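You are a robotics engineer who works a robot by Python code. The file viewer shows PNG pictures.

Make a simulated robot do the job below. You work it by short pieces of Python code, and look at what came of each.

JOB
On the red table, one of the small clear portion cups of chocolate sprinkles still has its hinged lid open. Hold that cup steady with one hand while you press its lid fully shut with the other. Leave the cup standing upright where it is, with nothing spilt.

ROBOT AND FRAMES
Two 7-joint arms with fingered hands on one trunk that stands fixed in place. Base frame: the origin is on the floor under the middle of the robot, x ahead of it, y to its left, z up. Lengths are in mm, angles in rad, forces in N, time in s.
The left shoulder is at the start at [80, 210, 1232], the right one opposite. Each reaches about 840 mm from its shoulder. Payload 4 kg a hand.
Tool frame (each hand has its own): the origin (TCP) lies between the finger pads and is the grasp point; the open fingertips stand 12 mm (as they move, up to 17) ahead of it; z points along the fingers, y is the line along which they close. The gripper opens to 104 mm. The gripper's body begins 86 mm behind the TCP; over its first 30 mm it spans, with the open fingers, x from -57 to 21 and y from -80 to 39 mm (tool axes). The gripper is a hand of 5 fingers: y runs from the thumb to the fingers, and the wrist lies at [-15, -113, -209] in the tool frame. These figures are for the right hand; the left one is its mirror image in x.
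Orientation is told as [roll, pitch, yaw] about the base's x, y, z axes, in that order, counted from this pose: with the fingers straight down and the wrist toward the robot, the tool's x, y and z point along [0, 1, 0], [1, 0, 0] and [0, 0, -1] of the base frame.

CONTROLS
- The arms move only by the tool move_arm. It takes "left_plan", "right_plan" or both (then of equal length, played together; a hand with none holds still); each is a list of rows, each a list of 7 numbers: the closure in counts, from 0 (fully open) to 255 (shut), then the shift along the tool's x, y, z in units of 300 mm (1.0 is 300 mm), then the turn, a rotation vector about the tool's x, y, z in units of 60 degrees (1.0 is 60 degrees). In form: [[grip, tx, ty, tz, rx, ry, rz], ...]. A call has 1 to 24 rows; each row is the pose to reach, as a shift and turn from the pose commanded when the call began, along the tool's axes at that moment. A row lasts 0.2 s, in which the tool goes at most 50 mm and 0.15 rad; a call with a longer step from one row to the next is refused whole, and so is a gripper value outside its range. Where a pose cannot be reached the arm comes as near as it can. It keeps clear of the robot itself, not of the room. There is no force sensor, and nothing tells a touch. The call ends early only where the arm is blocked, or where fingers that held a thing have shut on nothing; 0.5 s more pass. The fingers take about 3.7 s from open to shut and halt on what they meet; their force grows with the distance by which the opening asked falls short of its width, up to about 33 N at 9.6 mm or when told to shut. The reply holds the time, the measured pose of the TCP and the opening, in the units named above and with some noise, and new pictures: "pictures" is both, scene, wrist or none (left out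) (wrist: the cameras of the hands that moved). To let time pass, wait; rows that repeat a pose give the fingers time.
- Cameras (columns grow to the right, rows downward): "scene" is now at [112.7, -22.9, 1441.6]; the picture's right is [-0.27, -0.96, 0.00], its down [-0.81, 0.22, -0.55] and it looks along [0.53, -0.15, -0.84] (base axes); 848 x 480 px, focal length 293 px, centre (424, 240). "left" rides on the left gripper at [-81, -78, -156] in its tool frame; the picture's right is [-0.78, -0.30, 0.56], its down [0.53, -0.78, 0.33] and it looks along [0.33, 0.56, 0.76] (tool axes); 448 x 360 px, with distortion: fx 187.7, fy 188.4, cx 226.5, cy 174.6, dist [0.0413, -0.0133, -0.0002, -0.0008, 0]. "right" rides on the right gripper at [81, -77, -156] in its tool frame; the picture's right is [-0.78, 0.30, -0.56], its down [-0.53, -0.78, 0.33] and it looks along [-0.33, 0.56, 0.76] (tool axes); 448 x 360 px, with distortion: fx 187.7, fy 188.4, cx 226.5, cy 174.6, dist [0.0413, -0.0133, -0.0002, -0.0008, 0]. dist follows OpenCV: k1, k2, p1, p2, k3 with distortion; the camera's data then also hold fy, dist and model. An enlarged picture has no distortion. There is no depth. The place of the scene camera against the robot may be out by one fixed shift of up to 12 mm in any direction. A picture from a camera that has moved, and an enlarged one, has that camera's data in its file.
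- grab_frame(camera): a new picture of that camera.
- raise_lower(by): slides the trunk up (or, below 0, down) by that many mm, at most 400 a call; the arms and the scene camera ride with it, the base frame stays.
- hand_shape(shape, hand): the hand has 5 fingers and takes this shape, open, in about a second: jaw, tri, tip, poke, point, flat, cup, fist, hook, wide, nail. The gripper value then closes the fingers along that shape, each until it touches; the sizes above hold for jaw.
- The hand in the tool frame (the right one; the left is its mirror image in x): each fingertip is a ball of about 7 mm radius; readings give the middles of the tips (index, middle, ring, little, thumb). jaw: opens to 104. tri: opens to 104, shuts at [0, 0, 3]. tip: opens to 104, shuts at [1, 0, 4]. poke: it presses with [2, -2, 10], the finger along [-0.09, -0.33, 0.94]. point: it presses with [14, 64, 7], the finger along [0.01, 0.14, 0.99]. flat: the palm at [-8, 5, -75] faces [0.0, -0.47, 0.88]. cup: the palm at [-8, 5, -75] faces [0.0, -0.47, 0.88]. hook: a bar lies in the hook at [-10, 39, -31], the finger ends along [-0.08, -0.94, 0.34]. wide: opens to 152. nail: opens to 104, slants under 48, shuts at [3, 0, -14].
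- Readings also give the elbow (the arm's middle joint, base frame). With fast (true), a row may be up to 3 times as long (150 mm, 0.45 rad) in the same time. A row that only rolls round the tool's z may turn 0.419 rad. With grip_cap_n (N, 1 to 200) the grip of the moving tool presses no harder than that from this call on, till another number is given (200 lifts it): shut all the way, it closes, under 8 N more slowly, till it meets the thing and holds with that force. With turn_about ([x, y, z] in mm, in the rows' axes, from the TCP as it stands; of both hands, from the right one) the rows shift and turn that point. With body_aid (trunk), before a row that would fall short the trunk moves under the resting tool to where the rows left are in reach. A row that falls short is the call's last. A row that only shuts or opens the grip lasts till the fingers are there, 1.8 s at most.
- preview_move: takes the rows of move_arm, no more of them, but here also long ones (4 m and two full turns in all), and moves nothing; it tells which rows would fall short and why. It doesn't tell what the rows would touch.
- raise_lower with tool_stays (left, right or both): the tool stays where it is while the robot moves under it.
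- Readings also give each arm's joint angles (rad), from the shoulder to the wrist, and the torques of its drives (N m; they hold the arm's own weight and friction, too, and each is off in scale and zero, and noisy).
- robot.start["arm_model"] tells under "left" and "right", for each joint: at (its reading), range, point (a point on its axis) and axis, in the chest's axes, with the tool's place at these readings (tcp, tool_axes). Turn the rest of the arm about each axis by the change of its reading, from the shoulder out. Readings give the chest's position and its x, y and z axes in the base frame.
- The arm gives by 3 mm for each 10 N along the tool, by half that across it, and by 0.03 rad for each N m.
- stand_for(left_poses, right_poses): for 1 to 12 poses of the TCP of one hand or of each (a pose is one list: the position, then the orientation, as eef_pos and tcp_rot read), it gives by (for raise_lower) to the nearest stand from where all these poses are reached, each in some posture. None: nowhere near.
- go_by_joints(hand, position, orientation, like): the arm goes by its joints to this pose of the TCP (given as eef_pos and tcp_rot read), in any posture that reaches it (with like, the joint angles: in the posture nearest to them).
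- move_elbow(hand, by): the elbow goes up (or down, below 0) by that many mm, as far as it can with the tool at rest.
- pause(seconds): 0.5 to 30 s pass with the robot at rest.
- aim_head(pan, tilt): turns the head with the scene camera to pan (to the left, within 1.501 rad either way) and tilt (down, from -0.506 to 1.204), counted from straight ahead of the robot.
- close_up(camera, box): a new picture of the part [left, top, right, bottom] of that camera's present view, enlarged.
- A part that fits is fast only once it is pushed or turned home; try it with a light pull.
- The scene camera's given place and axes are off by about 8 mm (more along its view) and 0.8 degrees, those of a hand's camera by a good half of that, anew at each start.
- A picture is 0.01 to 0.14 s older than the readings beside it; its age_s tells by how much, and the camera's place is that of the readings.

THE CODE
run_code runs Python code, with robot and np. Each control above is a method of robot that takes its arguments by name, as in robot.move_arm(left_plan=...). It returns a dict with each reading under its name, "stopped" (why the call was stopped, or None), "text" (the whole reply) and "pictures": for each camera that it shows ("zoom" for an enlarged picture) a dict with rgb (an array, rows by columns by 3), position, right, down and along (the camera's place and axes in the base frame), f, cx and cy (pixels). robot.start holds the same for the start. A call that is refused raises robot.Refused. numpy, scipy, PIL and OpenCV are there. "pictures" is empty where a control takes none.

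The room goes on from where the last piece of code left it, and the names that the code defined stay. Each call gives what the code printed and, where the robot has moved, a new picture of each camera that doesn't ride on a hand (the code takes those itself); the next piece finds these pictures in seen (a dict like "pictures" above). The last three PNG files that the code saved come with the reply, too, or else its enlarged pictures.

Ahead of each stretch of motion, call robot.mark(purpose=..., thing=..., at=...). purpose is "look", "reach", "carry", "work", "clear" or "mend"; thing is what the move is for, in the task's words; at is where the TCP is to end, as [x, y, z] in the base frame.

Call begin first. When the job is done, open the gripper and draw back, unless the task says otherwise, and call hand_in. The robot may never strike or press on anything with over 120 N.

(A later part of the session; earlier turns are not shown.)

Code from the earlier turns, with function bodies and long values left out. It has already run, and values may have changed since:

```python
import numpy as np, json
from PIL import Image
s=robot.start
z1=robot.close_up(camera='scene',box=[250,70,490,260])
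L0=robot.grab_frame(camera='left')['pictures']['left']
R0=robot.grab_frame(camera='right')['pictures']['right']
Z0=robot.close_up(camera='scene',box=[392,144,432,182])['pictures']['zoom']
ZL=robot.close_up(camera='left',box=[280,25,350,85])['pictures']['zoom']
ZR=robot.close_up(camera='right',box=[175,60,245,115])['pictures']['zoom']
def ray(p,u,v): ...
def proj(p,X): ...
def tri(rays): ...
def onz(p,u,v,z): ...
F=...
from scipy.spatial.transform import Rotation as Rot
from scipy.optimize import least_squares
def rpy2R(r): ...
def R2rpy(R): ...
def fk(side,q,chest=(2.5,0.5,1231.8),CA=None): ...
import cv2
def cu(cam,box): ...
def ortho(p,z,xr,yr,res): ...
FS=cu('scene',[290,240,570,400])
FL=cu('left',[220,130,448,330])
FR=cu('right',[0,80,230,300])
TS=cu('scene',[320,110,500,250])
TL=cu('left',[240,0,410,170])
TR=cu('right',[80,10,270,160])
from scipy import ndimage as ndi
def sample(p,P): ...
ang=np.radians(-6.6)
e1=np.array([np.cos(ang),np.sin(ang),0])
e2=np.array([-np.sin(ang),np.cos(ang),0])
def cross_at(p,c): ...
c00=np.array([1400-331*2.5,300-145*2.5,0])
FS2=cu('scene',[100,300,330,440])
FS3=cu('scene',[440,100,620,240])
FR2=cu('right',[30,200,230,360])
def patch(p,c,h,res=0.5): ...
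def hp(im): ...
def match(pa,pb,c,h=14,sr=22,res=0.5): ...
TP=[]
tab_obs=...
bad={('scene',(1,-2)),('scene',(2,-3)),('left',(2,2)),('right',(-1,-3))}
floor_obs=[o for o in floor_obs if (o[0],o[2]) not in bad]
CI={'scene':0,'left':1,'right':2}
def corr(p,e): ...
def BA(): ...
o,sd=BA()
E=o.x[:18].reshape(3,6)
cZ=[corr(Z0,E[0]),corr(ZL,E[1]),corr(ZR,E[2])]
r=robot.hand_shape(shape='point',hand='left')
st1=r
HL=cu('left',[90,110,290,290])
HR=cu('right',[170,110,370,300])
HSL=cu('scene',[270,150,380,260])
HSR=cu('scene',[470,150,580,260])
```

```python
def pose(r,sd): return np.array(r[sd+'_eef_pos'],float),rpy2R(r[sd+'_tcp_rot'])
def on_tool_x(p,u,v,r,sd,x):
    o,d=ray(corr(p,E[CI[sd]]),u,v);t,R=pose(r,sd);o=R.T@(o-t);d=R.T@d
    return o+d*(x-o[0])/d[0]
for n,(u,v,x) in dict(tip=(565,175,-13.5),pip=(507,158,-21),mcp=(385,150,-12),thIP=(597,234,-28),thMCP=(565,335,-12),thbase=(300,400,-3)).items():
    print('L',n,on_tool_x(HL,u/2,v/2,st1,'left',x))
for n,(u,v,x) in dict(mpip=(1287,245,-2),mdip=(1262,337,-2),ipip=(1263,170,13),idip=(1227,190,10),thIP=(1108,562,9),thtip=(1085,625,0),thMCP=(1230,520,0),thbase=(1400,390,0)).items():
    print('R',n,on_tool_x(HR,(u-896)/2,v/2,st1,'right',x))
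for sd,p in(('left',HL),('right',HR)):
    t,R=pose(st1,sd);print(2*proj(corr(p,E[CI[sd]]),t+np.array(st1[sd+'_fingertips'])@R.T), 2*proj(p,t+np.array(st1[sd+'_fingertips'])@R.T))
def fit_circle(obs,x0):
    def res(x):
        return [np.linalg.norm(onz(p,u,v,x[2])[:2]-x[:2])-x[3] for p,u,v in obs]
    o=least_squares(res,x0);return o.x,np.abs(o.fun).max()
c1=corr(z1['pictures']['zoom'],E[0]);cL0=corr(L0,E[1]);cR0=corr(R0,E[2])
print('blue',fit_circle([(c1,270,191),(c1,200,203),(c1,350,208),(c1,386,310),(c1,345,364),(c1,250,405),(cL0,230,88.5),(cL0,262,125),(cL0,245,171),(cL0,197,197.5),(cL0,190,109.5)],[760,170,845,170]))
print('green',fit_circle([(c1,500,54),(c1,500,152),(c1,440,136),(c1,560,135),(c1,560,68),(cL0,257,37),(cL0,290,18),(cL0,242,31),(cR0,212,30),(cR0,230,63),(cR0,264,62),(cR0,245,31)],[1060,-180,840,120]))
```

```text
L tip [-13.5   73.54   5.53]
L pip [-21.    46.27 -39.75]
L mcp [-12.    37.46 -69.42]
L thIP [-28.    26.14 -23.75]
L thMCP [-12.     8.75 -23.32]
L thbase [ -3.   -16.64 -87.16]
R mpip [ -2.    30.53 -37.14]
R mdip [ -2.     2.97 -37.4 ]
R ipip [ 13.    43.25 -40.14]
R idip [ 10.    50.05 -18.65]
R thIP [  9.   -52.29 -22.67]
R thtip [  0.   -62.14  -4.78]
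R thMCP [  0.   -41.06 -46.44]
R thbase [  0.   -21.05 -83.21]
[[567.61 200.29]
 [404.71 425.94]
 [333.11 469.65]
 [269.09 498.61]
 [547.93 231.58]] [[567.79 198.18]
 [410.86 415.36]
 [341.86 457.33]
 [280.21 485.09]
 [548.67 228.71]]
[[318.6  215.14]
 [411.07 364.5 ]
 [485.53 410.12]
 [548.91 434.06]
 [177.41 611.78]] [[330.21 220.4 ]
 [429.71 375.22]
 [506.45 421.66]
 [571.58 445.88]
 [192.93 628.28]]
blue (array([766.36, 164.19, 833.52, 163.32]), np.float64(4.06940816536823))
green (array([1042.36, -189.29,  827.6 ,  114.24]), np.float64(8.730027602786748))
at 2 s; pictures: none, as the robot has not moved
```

```python
BALL=np.array([-13.7,62.3,0.5]);WL=np.array([15,-113,-209.]);WR=np.array([-15,-113,-209.])
def unit(v): return np.array(v,float)/np.linalg.norm(v)
def left_R(az,el,roll=0):
    # wrist->ball direction at azimuth az, el below level (deg)
    az,el,roll=np.radians([az,el,roll])
    u=np.array([np.cos(el)*np.cos(az),np.cos(el)*np.sin(az),-np.sin(el)]);l=np.array([-np.sin(az),np.cos(az),0])
    ut=unit(BALL-WL);lt=unit(np.array([1,0,0])-ut*ut[0])
    R=np.c_[u,l,np.cross(u,l)]@np.c_[ut,lt,np.cross(ut,lt)].T
    return Rot.from_rotvec(u*roll).as_matrix()@R
def left_pose(B,az,el,roll=0):
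    R=left_R(az,el,roll);return np.array(B,float)-R@BALL,R
def right_R(a,p,roll=0):
    a,p,roll=np.radians([a,p,roll])
    z=np.array([np.cos(p)*np.cos(a),np.cos(p)*np.sin(a),-np.sin(p)]);y=np.array([np.sin(a),-np.cos(a),0])
    return Rot.from_rotvec(-roll*np.array([np.cos(a),np.sin(a),0])).as_matrix()@np.c_[np.cross(y,z),y,z]
def P6(P): return [float(v) for v in np.r_[P[0],R2rpy(P[1])]]
for bx in (858,862,865,868,871,874):
  for el in (6,10,14):
    P=left_pose([bx,-160,802],-25.3,el);W=P[0]+P[1]@WL
    print(bx,el,round(np.linalg.norm(W-[80,211,862]),1),robot.stand_for(left_poses=[P6(P)])['text'])
for a in (60,65,70,73):
    R=right_R(a,38,5);t=np.array([834,-177,732])-R@[0,0,12];W=t+R@WR
    print(a,R[:,1],round(np.linalg.norm(W-[80,-209,862]),1),robot.stand_for(right_poses=[P6((t,R))])['text'])
c=cu('scene',[155,160,205,212]);Image.fromarray(c['rgb']).save('a.png')
```

```text
858 6 589.6 by: None
858 10 591.6 by: None
858 14 595.5 by: None
862 6 593.2 by: None
862 10 595.2 by: None
862 14 599.1 by: None
865 6 595.9 by: None
865 10 597.9 by: None
865 14 601.8 by: None
868 6 598.6 by: None
868 10 600.6 by: None
868 14 604.5 by: None
871 6 601.3 by: None
871 10 603.3 by: None
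871 14 607.2 by: None
874 6 604.0 by: None
874 10 606.0 by: None
874 14 609.9 by: None
60 [ 0.86 -0.5   0.09] 559.5 by: -400.0
65 [ 0.9  -0.42  0.09] 570.8 by: None
70 [ 0.94 -0.34  0.09] 583.9 by: None
73 [ 0.95 -0.29  0.09] 592.4 by: None
at 2 s; pictures: scene, a.png
```

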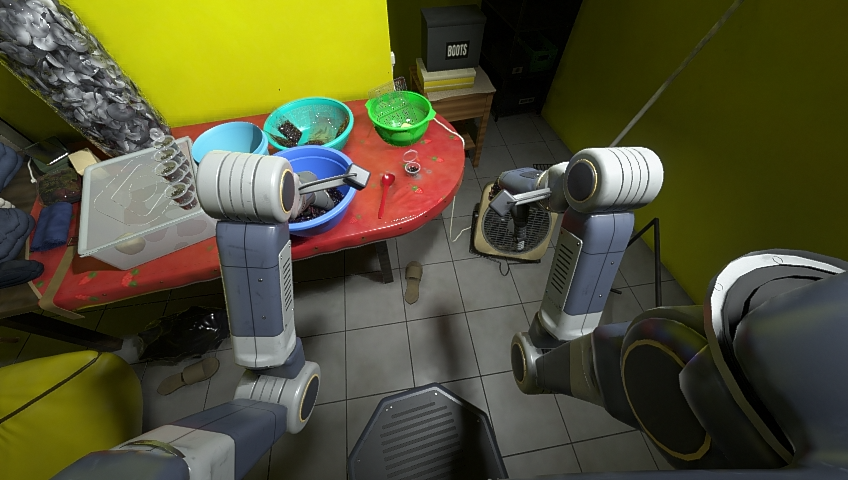

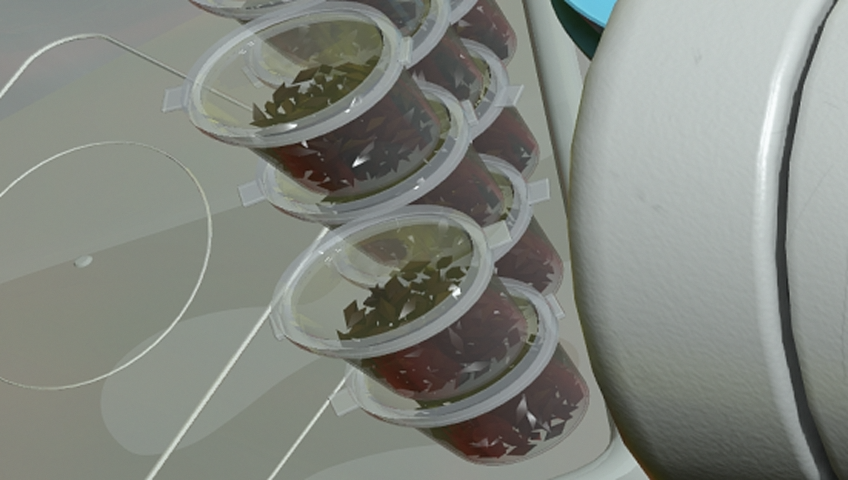

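```python
def rows_from(P0,poses,grips):
    t0,R0_=P0;out=[]
    if np.isscalar(grips): grips=[grips]*len(poses)
    for (t,R),g in zip(poses,grips):
        out.append([float(g)]+[float(v) for v in np.r_[R0_.T@(t-t0)/300,Rot.from_matrix(R0_.T@R).as_rotvec()/(np.pi/3)]])
    return out
def interp(P0,P1,fr):
    rv=Rot.from_matrix(P0[1].T@P1[1]).as_rotvec()
    return [(P0[0]+(P1[0]-P0[0])*f,P0[1]@Rot.from_rotvec(rv*f).as_matrix()) for f in fr]
PL=pose(st1,'left');PR=pose(st1,'right');up=np.array([0,0,370.])
ps=[left_pose(np.array([bx,-160,802])+up,-25.3,8) for bx in range(800,885,5)]
print([round(float(np.linalg.norm(P[0]+P[1]@WL-[80,211,1232])),1) for P in ps])
r=robot.preview_move(left_plan=rows_from(PL,ps,0));print(r['text'],r.keys())
ps=[(np.array([834,-177,732])+up-right_R(a,38,5)@[0,0,12],right_R(a,38,5)) for a in range(50,85,3)]
print([round(float(np.linalg.norm(P[0]+P[1]@WR-[80,-209,1232])),1) for P in ps])
print(robot.preview_move(right_plan=rows_from(PR,ps,0))['text'])
```

```text
[538.6, 543.1, 547.5, 551.9, 556.3, 560.8, 565.2, 569.7, 574.2, 578.6, 583.1, 587.6, 592.1, 596.7, 601.2, 605.7, 610.2]
left hand would fall short: row 16, 17 (row 16: joint 4 at its end (1 is at the shoulder); short by 5.0 mm and 0.0 rad; no clear posture reaches the last pose from here; with body_aid the robot looks for a place from which the rows are in reach)
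left fingertips at the last pose, as now bent (base frame): [[880.0, -160.0, 1173.0], [803.0, -108.0, 1168.0], [805.0, -92.0, 1169.0], [807.0, -79.0, 1171.0], [840.0, -150.0, 1174.0]] dict_keys(['stopped', 'text', 'left hand would fall short', 'left fingertips at the last pose, as now bent (base frame)', 'pictures'])
[542.6, 546.8, 551.8, 557.4, 563.8, 570.8, 578.4, 586.6, 595.4, 604.5, 614.2, 624.2]
right hand would fall short: row 11, 12 (row 11: joint 4 at its end (1 is at the shoulder); short by 3.0 mm and 0.052 rad; no clear posture reaches the last pose from here; it does with the tool turned by [0.0, -0.332, -0.419] rad about the base axes; with body_aid the robot looks for a place from which the rows are in reach)
right fingertips at the last pose, as now bent (base frame): [[889.0, -191.0, 1115.0], [821.0, -228.0, 1132.0], [816.0, -243.0, 1124.0], [813.0, -256.0, 1118.0], [772.0, -177.0, 1103.0]]
at 2 s; pictures: scene
```

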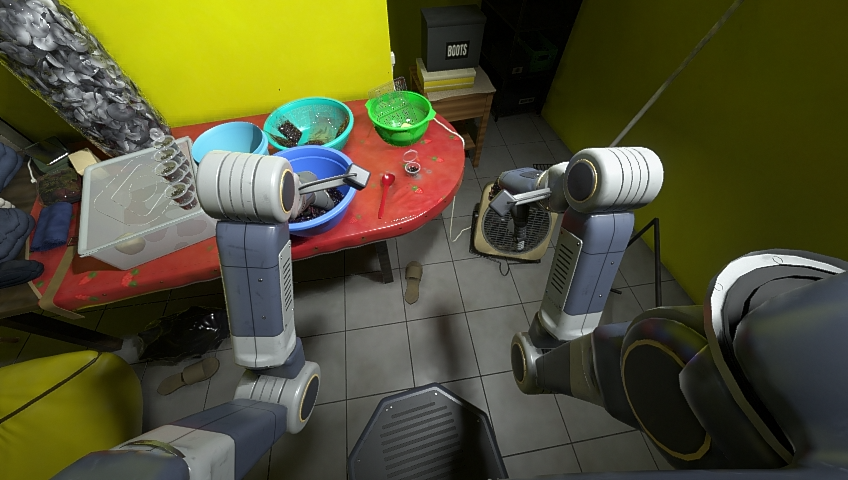

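```python
def ease(n):
    t=np.arange(1,n+1)/n;return 0.3*t+0.7*(3*t*t-2*t**3)
PL1=left_pose([720,-70,880],-22,25);PR1=(np.array([740,-240,870.]),right_R(60,38,5))
lp=rows_from(PL,interp(PL,PL1,ease(12)),0);rp=rows_from(PR,interp(PR,PR1,ease(12)),75)
print(robot.preview_move(left_plan=lp,right_plan=rp)['text'])
robot.mark(purpose='reach',thing='open portion cup of chocolate sprinkles',at=[740,-240,870])
st2=robot.move_arm(left_plan=lp,right_plan=rp,pictures='both');print(st2['text'],st2['stopped'])
def box_around(p,X,half):
    u,v=proj(p,X)[0];H,W=p['rgb'].shape[:2];hw=half*W/H
    u=np.clip(u,hw,W-hw);v=np.clip(v,half,H-half)
    return [u-hw,v-half,u+hw,v+half]
CUP=np.array([834.3,-177.3,750.])
V2={}
for cam in('left','right'):
    p=st2['pictures'][cam];print(cam,proj(p,CUP))
    V2[cam]=cu(cam,box_around(p,CUP+[10,0,15],35));V2[cam+'w']=cu(cam,box_around(p,CUP+[0,0,-25],75))
Image.fromarray(np.vstack([np.hstack([st2['pictures'][c]['rgb'] for c in('left','right')]),np.hstack([V2[c]['rgb'] for c in('left','right')])])).resize((1344,1077)).save('a.png')
```

```text
every row is in reach
left fingertips at the last pose, as now bent (base frame): [[720.0, -71.0, 880.0], [643.0, -25.0, 902.0], [644.0, -9.0, 904.0], [646.0, 4.0, 907.0], [682.0, -64.0, 893.0]]
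right fingertips at the last pose, as now bent (base frame): [[790.0, -267.0, 875.0], [714.0, -275.0, 892.0], [703.0, -287.0, 884.0], [696.0, -298.0, 879.0], [688.0, -209.0, 864.0]]
time: 6.2
left_eef_pos: [671.9, -39.2, 855.9]
left_tcp_rot: [0.045, -0.439, -0.31]
left_gripper_width: 0.0
left_shape: point
left_fingertips: [[-13.3, 59.7, 3.3], [9.5, -7.1, -57.9], [25.1, -9.5, -61.7], [37.4, -9.6, -67.8], [-17.7, 30.5, -26.5]]
left_joint angles: [-0.328, 0.586, -0.182, 1.018, -0.271, -0.548, 0.374]
left_joint torques: [0.51, 13.21, 0.17, 7.25, -0.16, 1.0, -0.02]
left_elbow: [221.4, 166.2, 971.8]
right_eef_pos: [739.6, -238.3, 870.8]
right_tcp_rot: [0.903, -0.092, -0.522]
right_gripper_width: 71.7
right_shape: tip
right_fingertips: [[0.4, 43.2, 3.7], [-9.1, -2.6, -46.7], [-24.7, -7.2, -55.1], [-36.7, -8.2, -62.2], [-0.1, -45.0, 3.3]]
right_joint angles: [0.141, 0.705, 0.255, 0.777, 0.777, -0.646, -0.051]
right_joint torques: [0.06, 14.87, -0.23, 5.85, 0.67, 0.58, -0.04]
right_elbow: [261.3, -229.6, 992.0]
left joints allow a turn about the tool's z of: [1.571, -1.571]
right joints allow a turn about the tool's z of: [1.396, -0.698]
trunk travel left (down, up): [-607.0, 233.0]
chest position: [3.4, -1.3, 1232.7]
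chest axes: [[1.0, 0.0, -0.0031], [0.0, 1.0, 0.0007], [0.0031, -0.0007, 1.0]]
head pan, tilt: [-0.272, 0.988] None
left [[292.61 144.68]]
right [[199.84 216.05]]
at 6 s; pictures: scene, a.png
```

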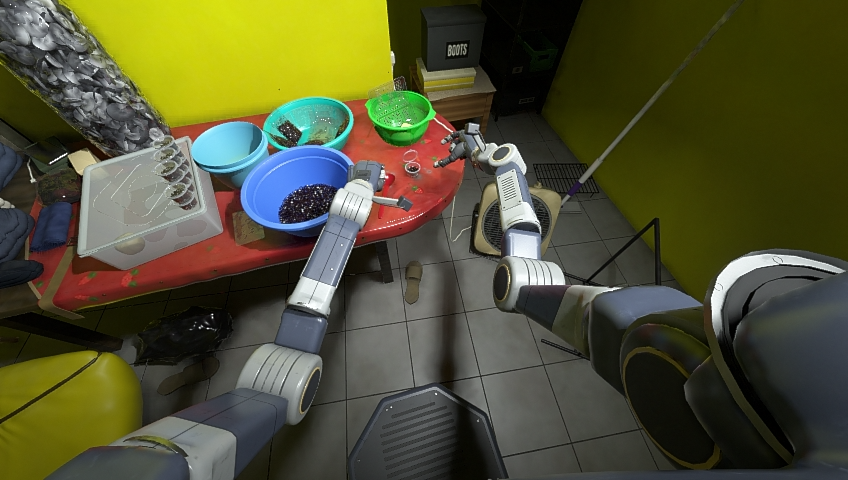

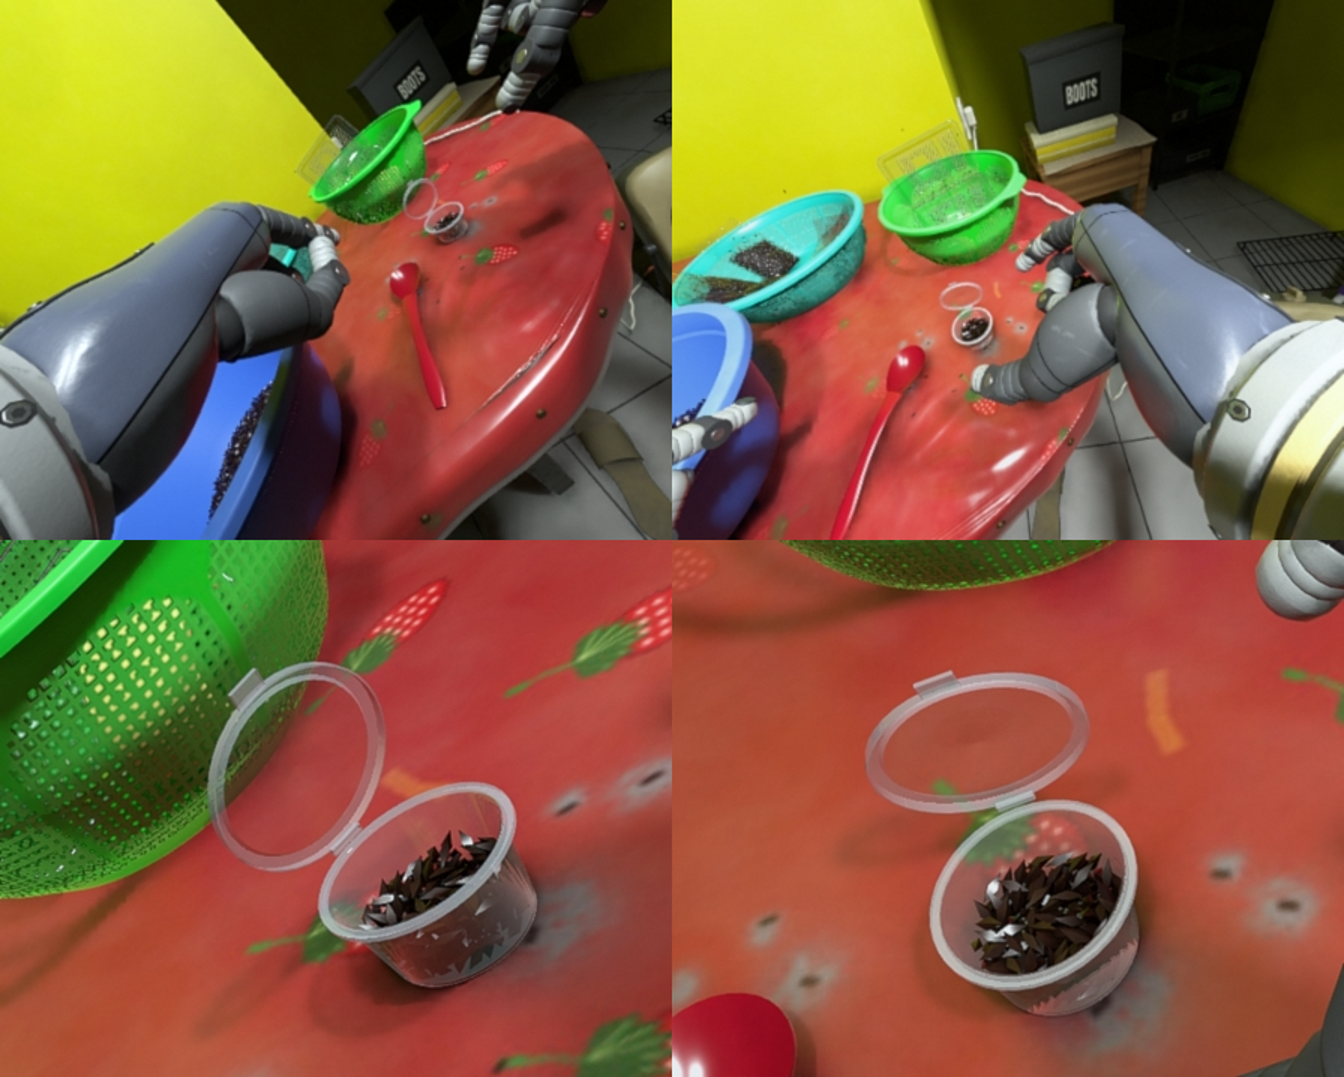

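```python
F2={'hinge':((346,837),(1015,800)),'tab':((241,683),(934,677)),'rim':((417,862),(1033,894)),'s1':((567,807),(1222,873)),'s2':((652,778),(1288,905))}
for k,(a,b) in F2.items():
    ua=(a[0]/1.5,a[1]/1.5-360);ub=(b[0]/1.5-448,b[1]/1.5-360)
    print(k,tri([ray(corr(V2['left'],E[1]),*ua),ray(corr(V2['right'],E[2]),*ub)]),tri([ray(V2['left'],*ua),ray(V2['right'],*ub)]))
V2['Lfinger']=cu('right',[0,245,90,325]);V2['Rfinger']=cu('left',[295,0,415,90]);V2['S']=cu('scene',[340,110,500,215])
Image.fromarray(np.hstack([V2['Lfinger']['rgb'],V2['Rfinger']['rgb']])).resize((1792,716),Image.LANCZOS).save('a.png')
Image.fromarray(V2['S']['rgb']).resize((1696,960),Image.LANCZOS).save('b.png')
st3=robot.raise_lower(by=-370,tool_stays='both');print(st3['text'],st3['stopped'])
```

```text
hinge (array([ 857.88, -177.98,  750.45]), [1.1, 1.1]) (array([ 858.02, -176.85,  751.53]), [2.0, 2.0])
tab (array([ 849.96, -178.38,  806.73]), [1.4, 1.4]) (array([ 849.89, -177.6 ,  808.2 ]), [1.1, 1.1])
rim (array([ 829.94, -179.92,  748.43]), [1.0, 1.0]) (array([ 830.15, -178.83,  749.49]), [2.3, 2.3])
s1 (array([ 839.56, -221.53,  722.  ]), [1.1, 1.1]) (array([ 838.77, -220.1 ,  723.77]), [2.5, 2.5])
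s2 (array([ 824.84, -235.9 ,  721.74]), [0.8, 0.8]) (array([ 823.83, -234.37,  723.77]), [2.8, 2.8])
time: 12.2
left_eef_pos: [672.0, -39.3, 855.9]
left_tcp_rot: [0.047, -0.437, -0.31]
left_gripper_width: 0.0
left_shape: point
left_fingertips: [[-13.3, 59.7, 3.3], [9.5, -7.1, -57.9], [25.1, -9.5, -61.7], [37.4, -9.6, -67.8], [-17.7, 30.5, -26.5]]
left_joint angles: [-0.335, 1.255, -0.154, 1.229, -0.035, -1.405, 0.141]
left_joint torques: [-0.19, 16.4, 0.55, 4.3, -0.24, 1.26, 0.06]
left_elbow: [347.0, 121.1, 756.2]
right_eef_pos: [739.7, -241.3, 870.2]
right_tcp_rot: [0.903, -0.09, -0.522]
right_gripper_width: 71.7
right_shape: tip
right_fingertips: [[0.4, 43.2, 3.7], [-9.1, -2.6, -46.7], [-24.7, -7.2, -55.1], [-36.7, -8.2, -62.2], [-0.1, -45.0, 3.3]]
right_joint angles: [0.159, 1.269, 0.173, 1.096, 0.339, -1.353, 0.613]
right_joint torques: [0.01, 16.68, -0.17, 4.49, 0.51, 1.2, -0.05]
right_elbow: [362.3, -248.1, 756.7]
trunk travel left (down, up): [-237.0, 603.0]
chest position: [3.7, 0.1, 865.6]
chest axes: [[1.0, 0.0, -0.0036], [0.0, 1.0, 0.0009], [0.0036, -0.0009, 1.0]]
head pan, tilt: [-0.272, 0.988] None
at 12 s; pictures: scene, a.png, b.png
```

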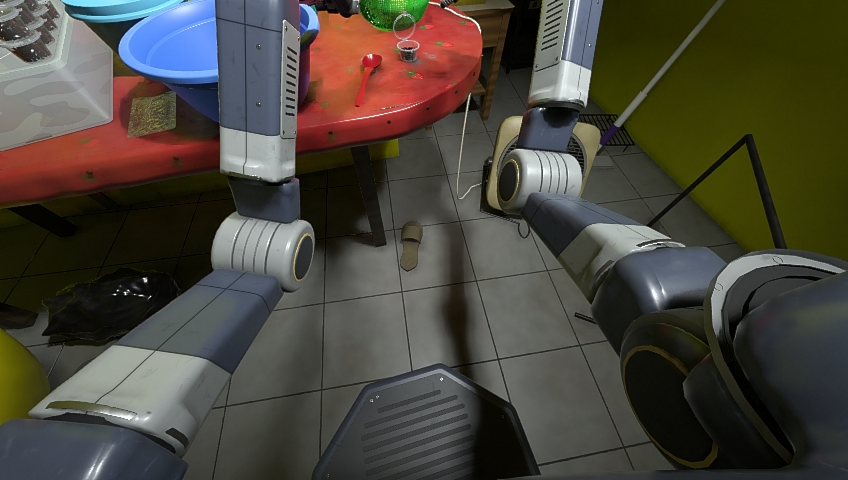

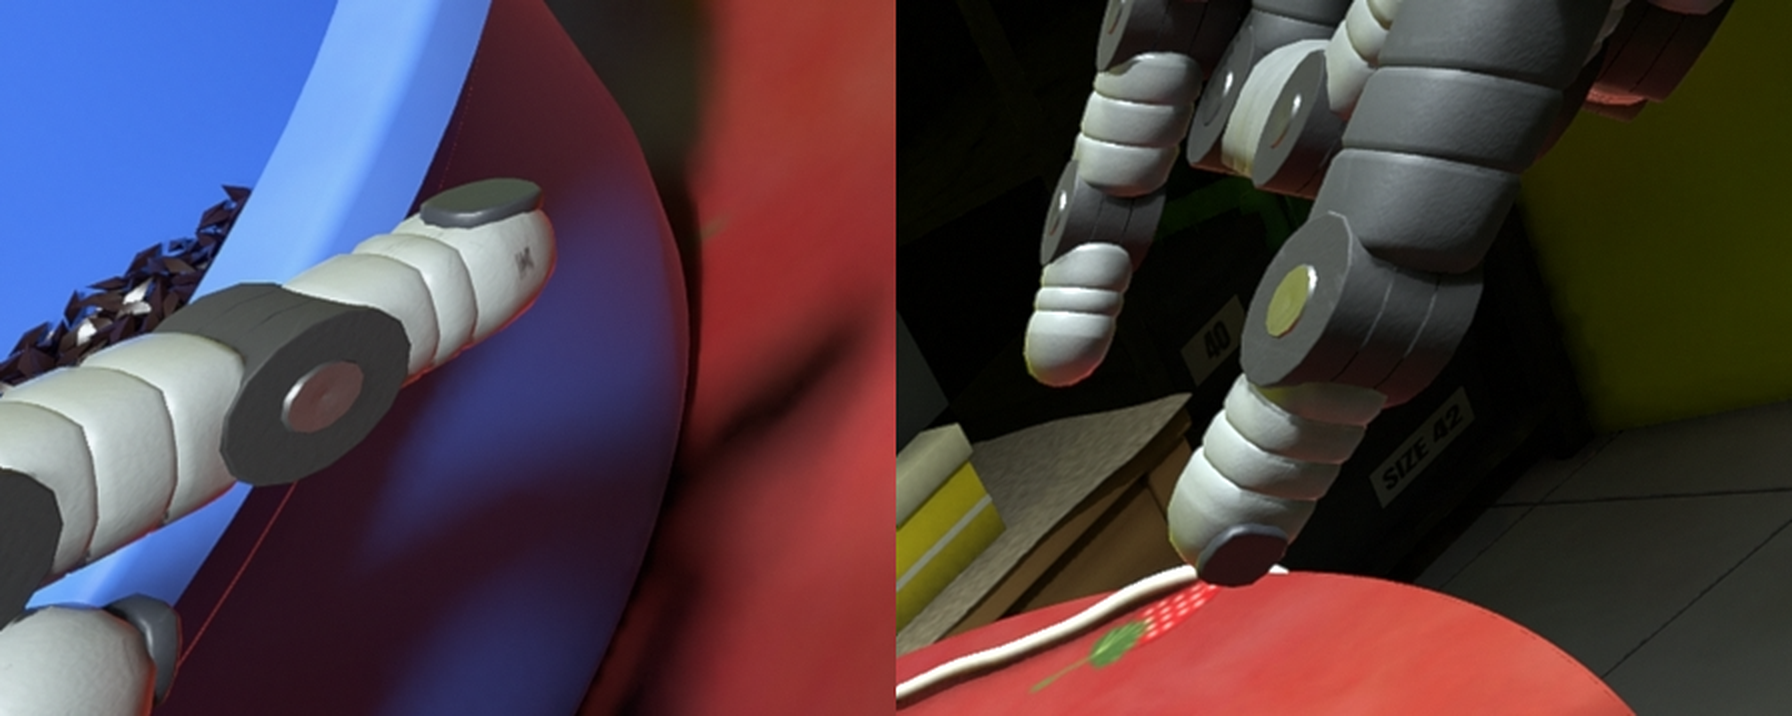

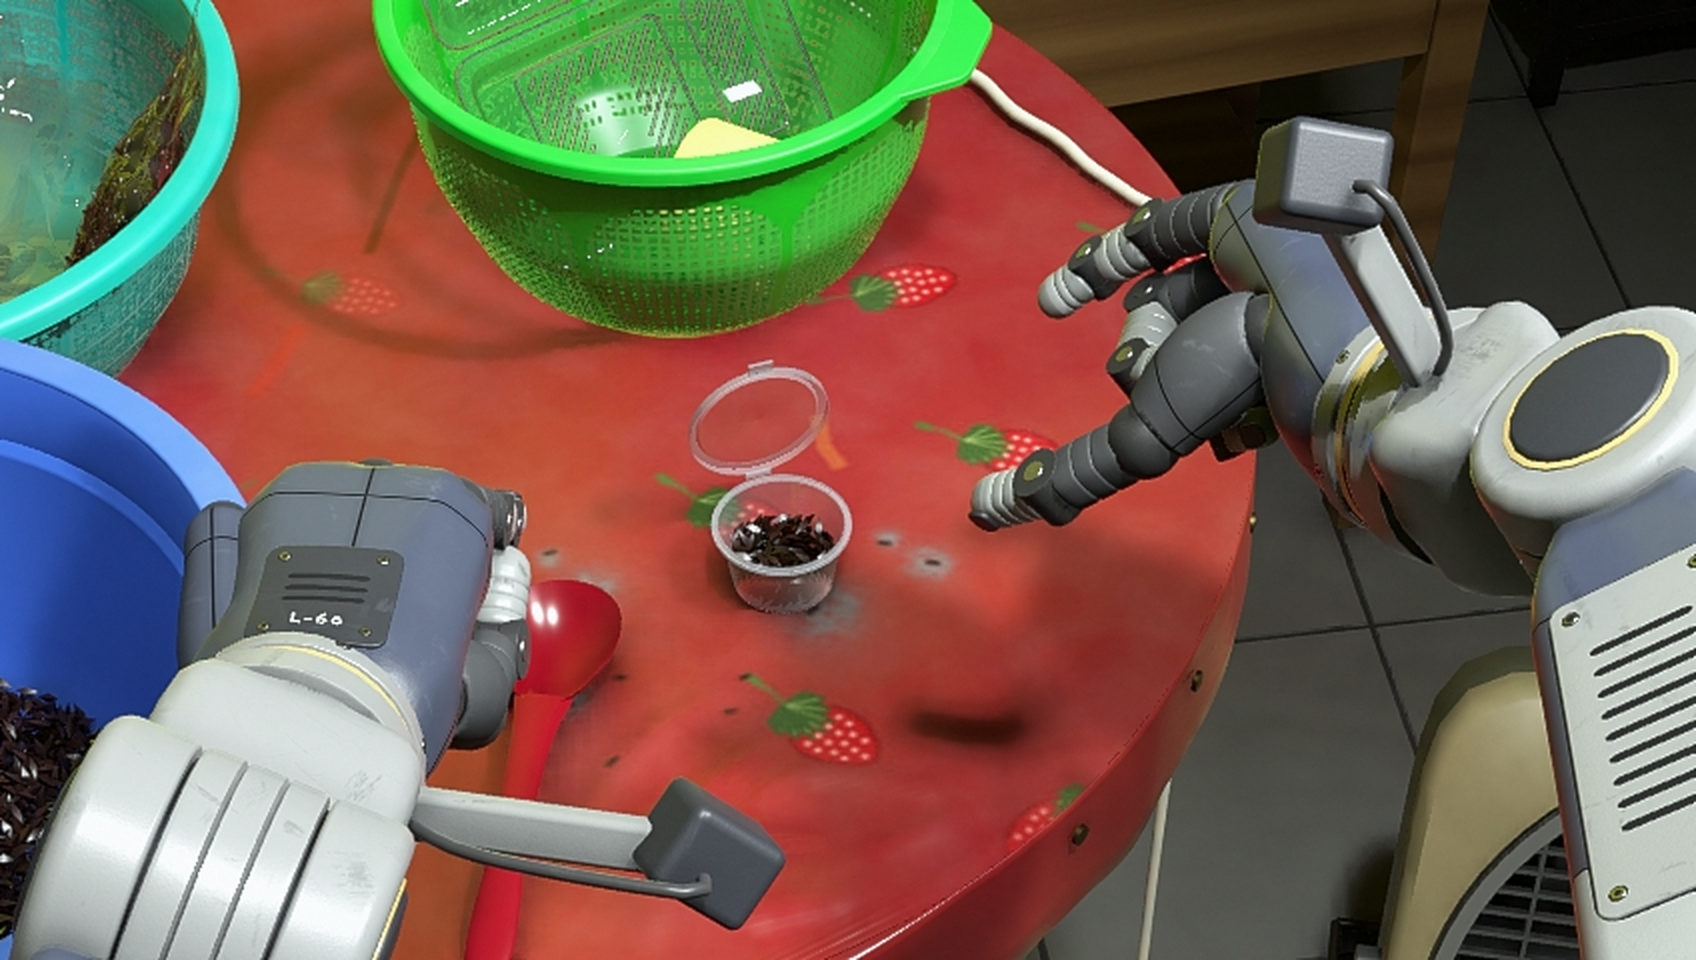

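```python
S3=seen['scene'];V3={'S':cu('scene',[345,5,485,110]),'Sz':cu('scene',box_around(S3,CUP+[10,0,15],34)),'Sf':cu('scene',[290,200,590,400])}
p=robot.grab_frame(camera='right');st3b=p;V3['Rown']=cu('right',[170,130,310,275])
Image.fromarray(V3['Sz']['rgb']).resize((1696,960),Image.LANCZOS).save('a.png')
Image.fromarray(V3['Rown']['rgb']).resize((1344,1074),Image.LANCZOS).save('b.png')
TPc=np.c_[o.x[23:].reshape(-1,2),np.full(len(TP),o.x[22])];cTS=corr(TS,E[0])
OBS=[(c,c+'0',p,('f',ij),uv,.0006) for c,p,ij,uv in floor_obs]+[(c,c+'0',p,('t',k),uv,.0006) for c,p,k,uv in tab_obs]
def add_table(cam,view,p):
    cp=corr(p,E[CI[cam]]);out=[]
    for k,c in enumerate(TPc):
        c=onz(cTS,*proj(TS,TP[k])[0],721.8)
        uv=proj(cp,c)[0];H,W=p['rgb'].shape[:2]
        if not(25<uv[0]<W-25 and 25<uv[1]<H-25): continue
        c2,sc=match(cTS,cp,c,h=9 if k in(3,4,5,12,13) else 16,sr=15)
        if sc>0.8: OBS.append((cam,view,p,('t',k),proj(cp,c2)[0],.001));out.append((k,np.round((c2-c)[:2],1).tolist()))
    print(view,out)
add_table('left','left2',V2['leftw']);add_table('right','right2',V2['rightw']);add_table('scene','scene2',V2['S']);add_table('scene','scene3',V3['S']);add_table('right','right3',V3['Rown'])
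cp=corr(V3['Sf'],E[0]);g0=np.r_[o.x[18:20],0]
for i in range(-1,3):
    for j in range(-2,3):
        P=g0+299*(i*e1+j*e2);c=cross_at(cp,P)
        if c is not None and np.linalg.norm(c-P)<10: OBS.append(('scene','scene3',V3['Sf'],('f',(i,j)),proj(cp,c)[0],.0006));print(i,j,c-P)
```

```text
left2 [(0, [-3.6, -2.2]), (1, [-3.5, -2.2]), (2, [-3.5, -2.2]), (3, [-3.6, -2.0]), (4, [-3.5, -2.0]), (5, [-2.9, -2.4]), (6, [-3.6, -1.8]), (7, [-3.6, -1.8]), (8, [-3.5, -1.7]), (12, [-3.4, -1.9]), (13, [-3.3, -1.5])]
right2 [(3, [-5.8, -3.0]), (4, [-5.6, -2.8]), (5, [-6.0, -4.2]), (10, [-7.3, -4.7]), (12, [-5.4, -3.7]), (13, [-5.6, -3.5])]
scene2 [(0, [0.2, -0.1]), (1, [0.2, -0.2]), (3, [0.2, -0.2]), (4, [0.2, -0.2]), (6, [0.2, -0.2]), (7, [0.2, -0.1]), (10, [0.2, -0.1]), (12, [0.2, -0.2]), (13, [0.1, -0.1]), (14, [0.1, -0.0])]
scene3 [(0, [3.5, -1.3]), (1, [3.1, -1.4]), (2, [3.1, -1.4]), (3, [3.1, -1.1]), (4, [3.0, -1.1]), (6, [2.6, -1.0]), (7, [2.5, -1.0]), (8, [2.7, -0.4]), (10, [4.0, -0.5]), (12, [3.3, -1.0]), (13, [4.2, -0.8])]
right3 [(3, [-5.1, -2.2]), (4, [-5.0, -2.2]), (5, [-5.5, -3.6]), (12, [-4.8, -3.0])]
-1 -2 [ 3.25 -2.39  0.  ]
-1 -1 [ 1.76 -2.22  0.  ]
-1 0 [ 3.25 -2.39  0.  ]
0 -2 [ 3.42 -0.9   0.  ]
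0 -1 [ 1.93 -0.73  0.  ]
0 0 [ 0.44 -0.55  0.  ]
0 1 [-1.55 -0.32  0.  ]
1 -1 [2.16 1.26 0.  ]
1 0 [0.61 0.94 0.  ]
1 1 [-1.32  1.66  0.  ]
at 12 s; pictures: a.png, b.png
```

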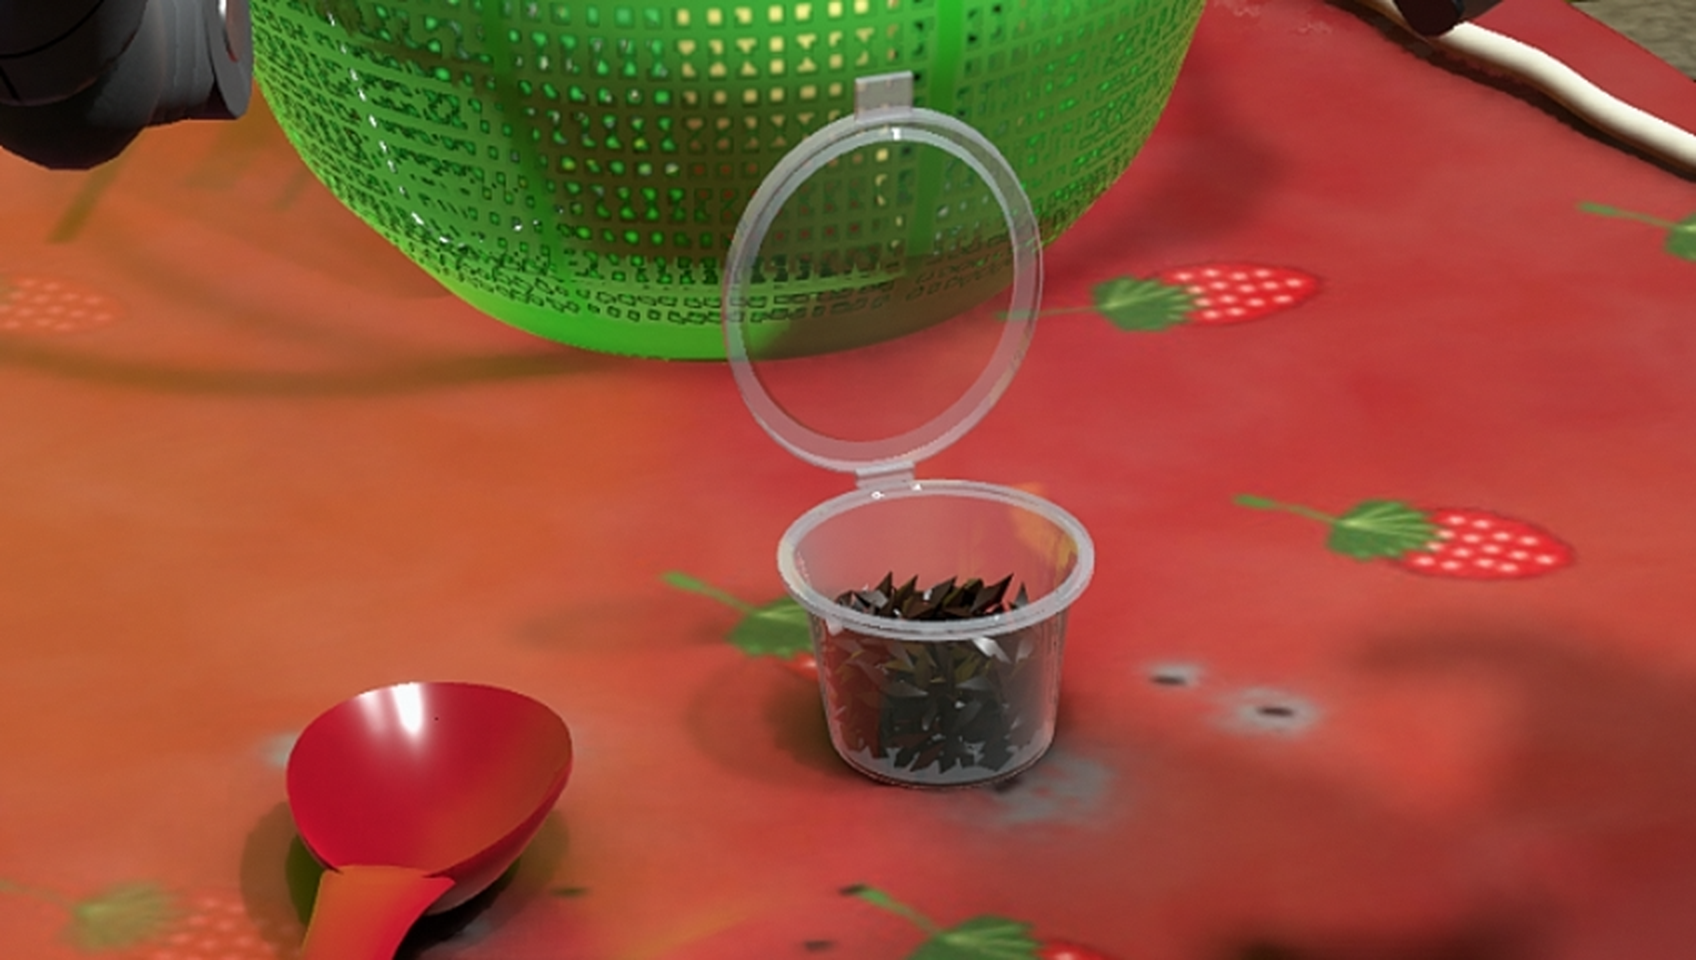

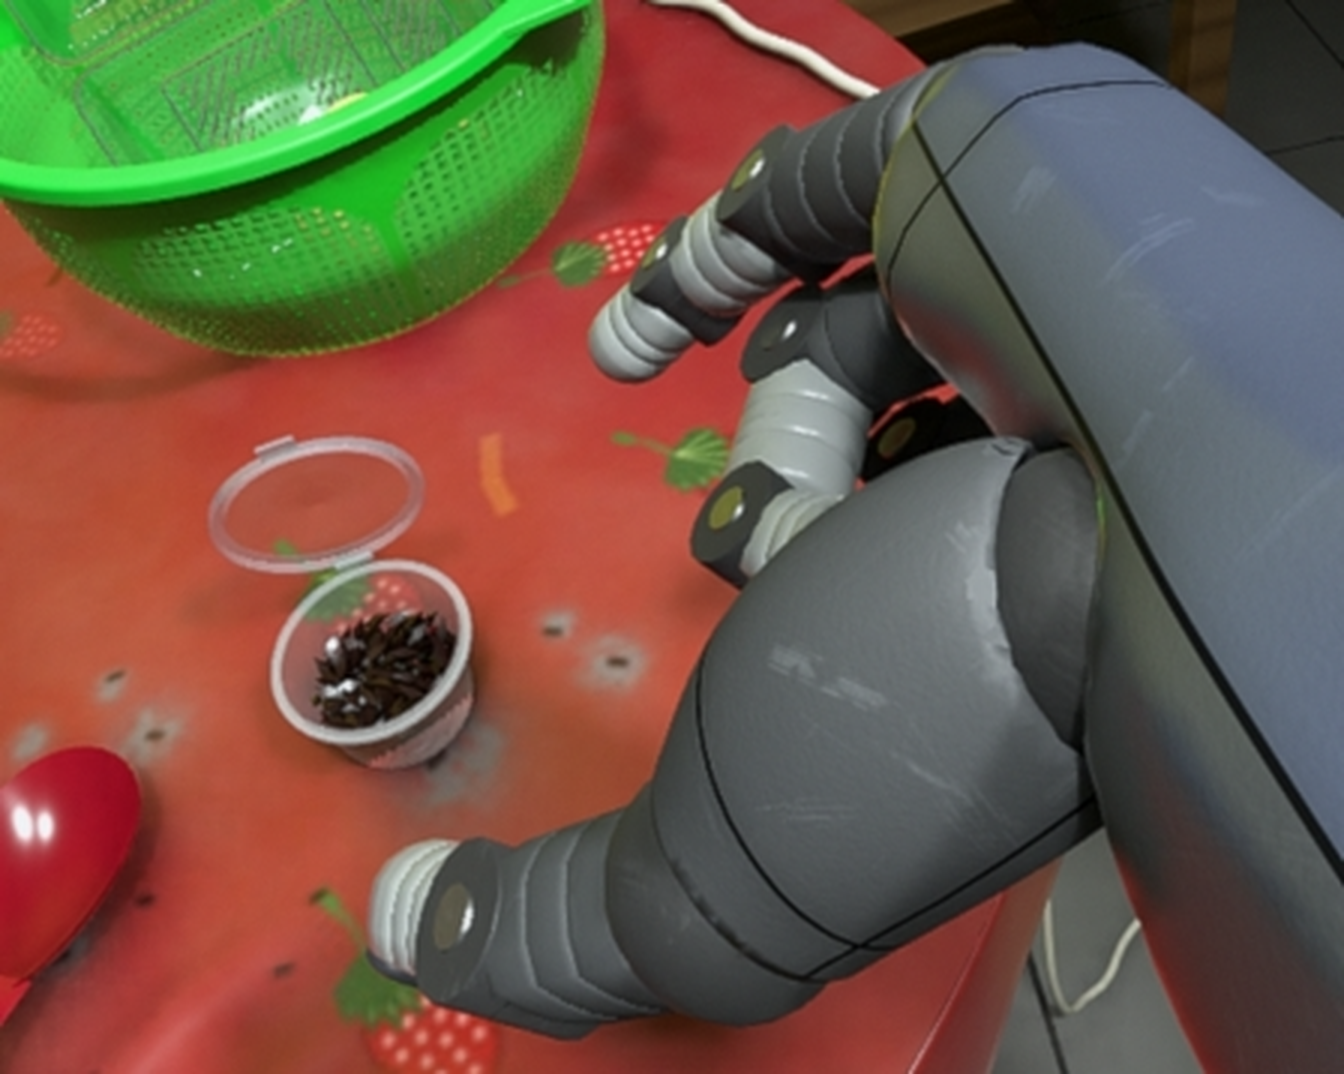

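```python
for k in('hinge','tab','s1','s2'):
    a,b,c=F[k];OBS+=[('scene','scene0',Z0,('p',k),np.array(a,float),.001),('left','left0',ZL,('p',k),np.array(b)/2,.001),('right','right0',ZR,('p',k),np.array(c)/2,.001)]
    a,b=F2[k];OBS+=[('left','left2',V2['left'],('p',k),np.array([a[0]/1.5,a[1]/1.5-360]),.0015),('right','right2',V2['right'],('p',k),np.array([b[0]/1.5-448,b[1]/1.5-360]),.0015)]
for k,uv in dict(hinge=(886,476),tab=(883,74),s1=(1170,679),s2=(1275,711)).items(): OBS.append(('scene','scene3',V3['Sz'],('p',k),np.array(uv)/2,.001))
for k,uv in dict(hinge=(352,559),tab=(273,443),s1=(555,629),s2=(617,662)).items(): OBS.append(('right','right3',V3['Rown'],('p',k),np.array(uv)/3,.002))
HP={'Ri':((1057,297),(1066,344),(627,344)),'Rt':((993,502),(1237,513),(425,905)),'RtIP':((1036,471),(1291,300),(453,916)),'RiDIP':((1085,252),(1060,210),(655,255)),'RiPIP':((1143,213),(1113,15),(748,173)),'RmDIP':((1126,353),(1291,115),(727,508)),'RmPIP':((1140,287),(1222,92),(781,335))}
for k,(a,b,c) in HP.items():
    OBS+=[('scene','scene2',V2['S'],('h',k,'right2'),np.array(a)/2,.0012),('left','left2',V2['Rfinger'],('h',k,'right2'),(np.array(b)-[896,0])/2,.003),('right','right3',V3['Rown'],('h',k,'right3'),np.array(c)/3,.008 if k=='Rt' else .003)]
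OBS.append(('right','right2',V2['Lfinger'],('h','Li','left2'),np.array([487,262])/2,.005))
HK={'Ri':st2['right_fingertips'][0],'Rt':st2['right_fingertips'][4],'Li':st2['left_fingertips'][0]}
VP={'left0':pose(s,'left'),'right0':pose(s,'right'),'left2':pose(st2,'left'),'right2':pose(st2,'right'),'right3':pose(st3b,'right') if 'right_eef_pos' in st3b else pose(st3,'right')}
def vcorr(p,e,w,view):
    q=corr(p,e);Rw=Rot.from_rotvec(w[3:]).as_matrix();c=VP[view][0] if view in VP else q['position']
    q['position']=c+Rw@(q['position']-c)+w[:3]
    for k in('right','down','along'): q[k]=Rw@q[k]
    return q
def BA2():
    views=sorted({o_[1] for o_ in OBS}|{o_[3][2] for o_ in OBS if o_[3][0]=='h'});pn=sorted({o_[3][1] for o_ in OBS if o_[3][0]=='p'});hn=sorted({o_[3][1] for o_ in OBS if o_[3][0]=='h'})
    def un(x):
        i=23;T=x[i:i+2*len(TP)].reshape(-1,2);i+=2*len(TP)
        W=dict(zip(views,x[i:i+6*len(views)].reshape(-1,6)));i+=6*len(views)
        P=dict(zip(pn,x[i:i+3*len(pn)].reshape(-1,3)));i+=3*len(pn)
        return x[:18].reshape(3,6),x[18:23],T,W,P,dict(zip(hn,x[i:].reshape(-1,3)))
    def res(x):
        E_,(gx,gy,ga,gs,tz),T,W,P,H=un(x);r=[];cache={}
        a=np.array([np.cos(ga),np.sin(ga),0]);b=np.array([-np.sin(ga),np.cos(ga),0])
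        for cam,view,p,key,uv,sg in OBS:
            if id(p) not in cache: cache[id(p)]=vcorr(p,E_[CI[cam]],W[view],view)
            if key[0]=='f': X=np.array([gx,gy,0])+gs*(key[1][0]*a+key[1][1]*b)
            elif key[0]=='t': X=np.r_[T[key[1]],tz]
            elif key[0]=='p': X=P[key[1]]
            else:
                t,R=VP[key[2]];w=W[key[2]];v=R@H[key[1]];X=t+w[:3]+v+np.cross(w[3:],v)
            r+=list((proj(cache[id(p)],X)[0]-uv)/p['f']/sg)
        r+=list((E_/np.array([[6,6,9,.009,.009,.009],[3,3,4,.006,.006,.006],[3,3,4,.006,.006,.006]])).ravel())
        r+=list((T-np.array(TP)[:,:2]).ravel()/200)
        for v in views: r+=list(W[v]/(np.array([.4,.4,.4,.0006,.0006,.0006]) if v.startswith('scene') else np.array([1,1,1,.002,.002,.002])))
        for k in HK: r+=list((H[k]-HK[k])/0.7)
        return np.array(r)
    x0=np.r_[o.x,np.zeros(6*len(views)),np.tile(CUP,len(pn)),np.zeros(3*len(hn))]
    oo=least_squares(res,x0,x_scale='jac',max_nfev=6);oo=least_squares(res,oo.x,loss='soft_l1',x_scale='jac',max_nfev=15)
    return oo,un(oo.x)
oo,(E2,G,TT,WV,PP,HH)=BA2()
print(oo.cost,len(OBS),E2*[1,1,1,57.3,57.3,57.3],G)
for d in(WV,PP,HH):
    for k,v in d.items(): print(k,v*([1,1,1,57.3,57.3,57.3] if len(v)==6 else 1))
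```

```text
39.33104340017019 184 [[-9.38  2.93  5.85 -0.31  0.14 -0.23]
 [-0.72  1.54  7.47  0.24  0.06  0.15]
 [ 1.5   1.91 -1.88  0.05  0.04 -0.11]] [571.72 -56.49  -0.11 298.07 720.83]
left0 [-0.4  -1.22 -0.63  0.03 -0.04 -0.1 ]
left2 [ 0.85  0.38 -0.02 -0.04  0.05  0.03]
right0 [-1.21  0.27 -0.42 -0.24 -0.02  0.03]
right2 [ 0.41 -0.01  0.5   0.14 -0.03  0.03]
right3 [ 0.11  0.01  0.41  0.01  0.01 -0.01]
scene0 [ 0.01 -0.08  0.16 -0.   -0.   -0.01]
scene2 [ 0.04  0.07 -0.06  0.    0.    0.  ]
scene3 [-0.05  0.03 -0.11  0.    0.    0.  ]
hinge [ 860.39 -175.41  748.92]
s1 [ 841.9  -218.94  720.53]
s2 [ 826.68 -233.25  720.63]
tab [ 851.74 -176.11  806.13]
Li [-13.54  59.73   3.63]
Ri [ 0.59 42.93  3.94]
RiDIP [  9.96  45.68 -12.73]
RiPIP [ 13.21  46.6  -36.12]
RmDIP [ -1.24   3.59 -31.98]
RmPIP [ -1.64  31.22 -31.32]
Rt [  0.4  -44.81   3.17]
RtIP [  9.81 -49.09 -19.58]
at 12 s; pictures: none, as the robot has not moved
```

```python
def VC(cam,view,p): return vcorr(p,E2[CI[cam]],WV[view],view)
cS=VC('scene','scene3',V3['Sz']);cR=VC('right','right2',V2['right']);cLf=VC('left','left2',V2['left'])
th=np.linspace(0,2*np.pi,721);circ=np.c_[np.cos(th),np.sin(th),0*th]
def dcurve(p,C3,uv): return np.linalg.norm(proj(p,C3)-uv,axis=1).min()/p['f']*np.linalg.norm(C3[0]-p['position'])
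rimobs=[(cS,np.array(u)/2) for u in((778,556),(1094,560),(935,480),(935,634),(1060,610),(812,608))]+[(cR,np.array([u/1.5-448,v/1.5-360])) for u,v in((930,912),(1137,875),(1060,799),(1010,988),(965,832),(1100,957))]+[(cLf,np.array([u/1.5,v/1.5-360])) for u,v in((318,903),(517,822),(470,783),(370,940))]
fr=least_squares(lambda x:[dcurve(p,x[:3]+x[3]*circ,uv) for p,uv in rimobs],[832,-177,749,25.5],diff_step=1e-4);print('rim',fr.x,fr.fun)
C0=fr.x[:3];RR=fr.x[3]
for u,v in((832,735),(1055,735),(812,620),(1068,615),(822,680),(1062,680)):
    o_,d=ray(cS,u/2,v/2);t=((C0-o_)[:2]@d[:2])/(d[:2]@d[:2]);X=o_+t*d;print('wall r,z',np.linalg.norm((X-C0)[:2]),X[2])
print('base front',onz(cS,945/2,786/2,720.8)-C0)
HG=PP['hinge'];TAB=PP['tab'];print(HG-C0,np.linalg.norm(TAB-HG),np.degrees(np.arctan2((TAB-HG)[2],np.linalg.norm((TAB-HG)[:2]))))
bk=unit(np.r_[(HG-C0)[:2],0]);lat=np.array([-bk[1],bk[0],0]);ez=np.array([0,0,1.])
def lidpt(deg,s_,w=0,n=0):
    a=np.radians(deg);d=-np.cos(a)*bk+np.sin(a)*ez;nn=np.sin(a)*bk+np.cos(a)*ez
    return HG+np.multiply.outer(s_,d)+np.multiply.outer(w,lat)+np.multiply.outer(n,nn)
LC=np.linalg.norm((HG-C0)[:2])
def lid_outline(deg,n=0):
    t=th[::10];return np.vstack([lidpt(deg,LC+RR*np.cos(t),RR*np.sin(t),n),lidpt(deg,np.array([54,58,58,58,54.]),np.array([-4.5,-4.5,0,4.5,4.5]),n)])
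def overlay(p,curves,k=2,pts=()):
    im=cv2.resize(p['rgb'],None,fx=k,fy=k,interpolation=cv2.INTER_CUBIC)
    for c in curves: cv2.polylines(im,[np.round(proj(p,c)*k*8).astype(np.int32)],False,(0,255,255),1,cv2.LINE_AA,3)
    for X in pts: cv2.drawMarker(im,tuple(int(v) for v in np.round(proj(p,X)[0]*k)),(255,0,255),cv2.MARKER_CROSS,10,1)
    return im
cv=[C0+RR*circ,lid_outline(81.4),np.r_[C0[:2],720.8]+18.3*circ]
Image.fromarray(np.hstack([overlay(cS,cv)[50:50+716,650:1200],overlay(cLf,cv)[:,200:800],overlay(cR,cv)[:,200:700]])).save('a.png')
```

```text
rim [ 833.27 -177.38  747.72   25.99] [0.42 0.84 0.29 0.39 0.43 0.13 0.43 0.08 0.15 0.33 1.4  1.53 0.21 0.08 0.46 0.02]
wall r,z 18.579270414839893 721.3325190339917
wall r,z 18.543115516065566 720.6736655464092
wall r,z 20.73976764117494 739.0108925152515
wall r,z 20.96906793993645 739.0737212750465
wall r,z 19.695785138557813 729.8867050726856
wall r,z 19.840544504587562 729.2109841156794
base front [-16.3    3.81 -26.92]
[27.12  1.97  1.2 ] 57.8630104861023 81.38025653323456
at 12 s; pictures: a.png
```

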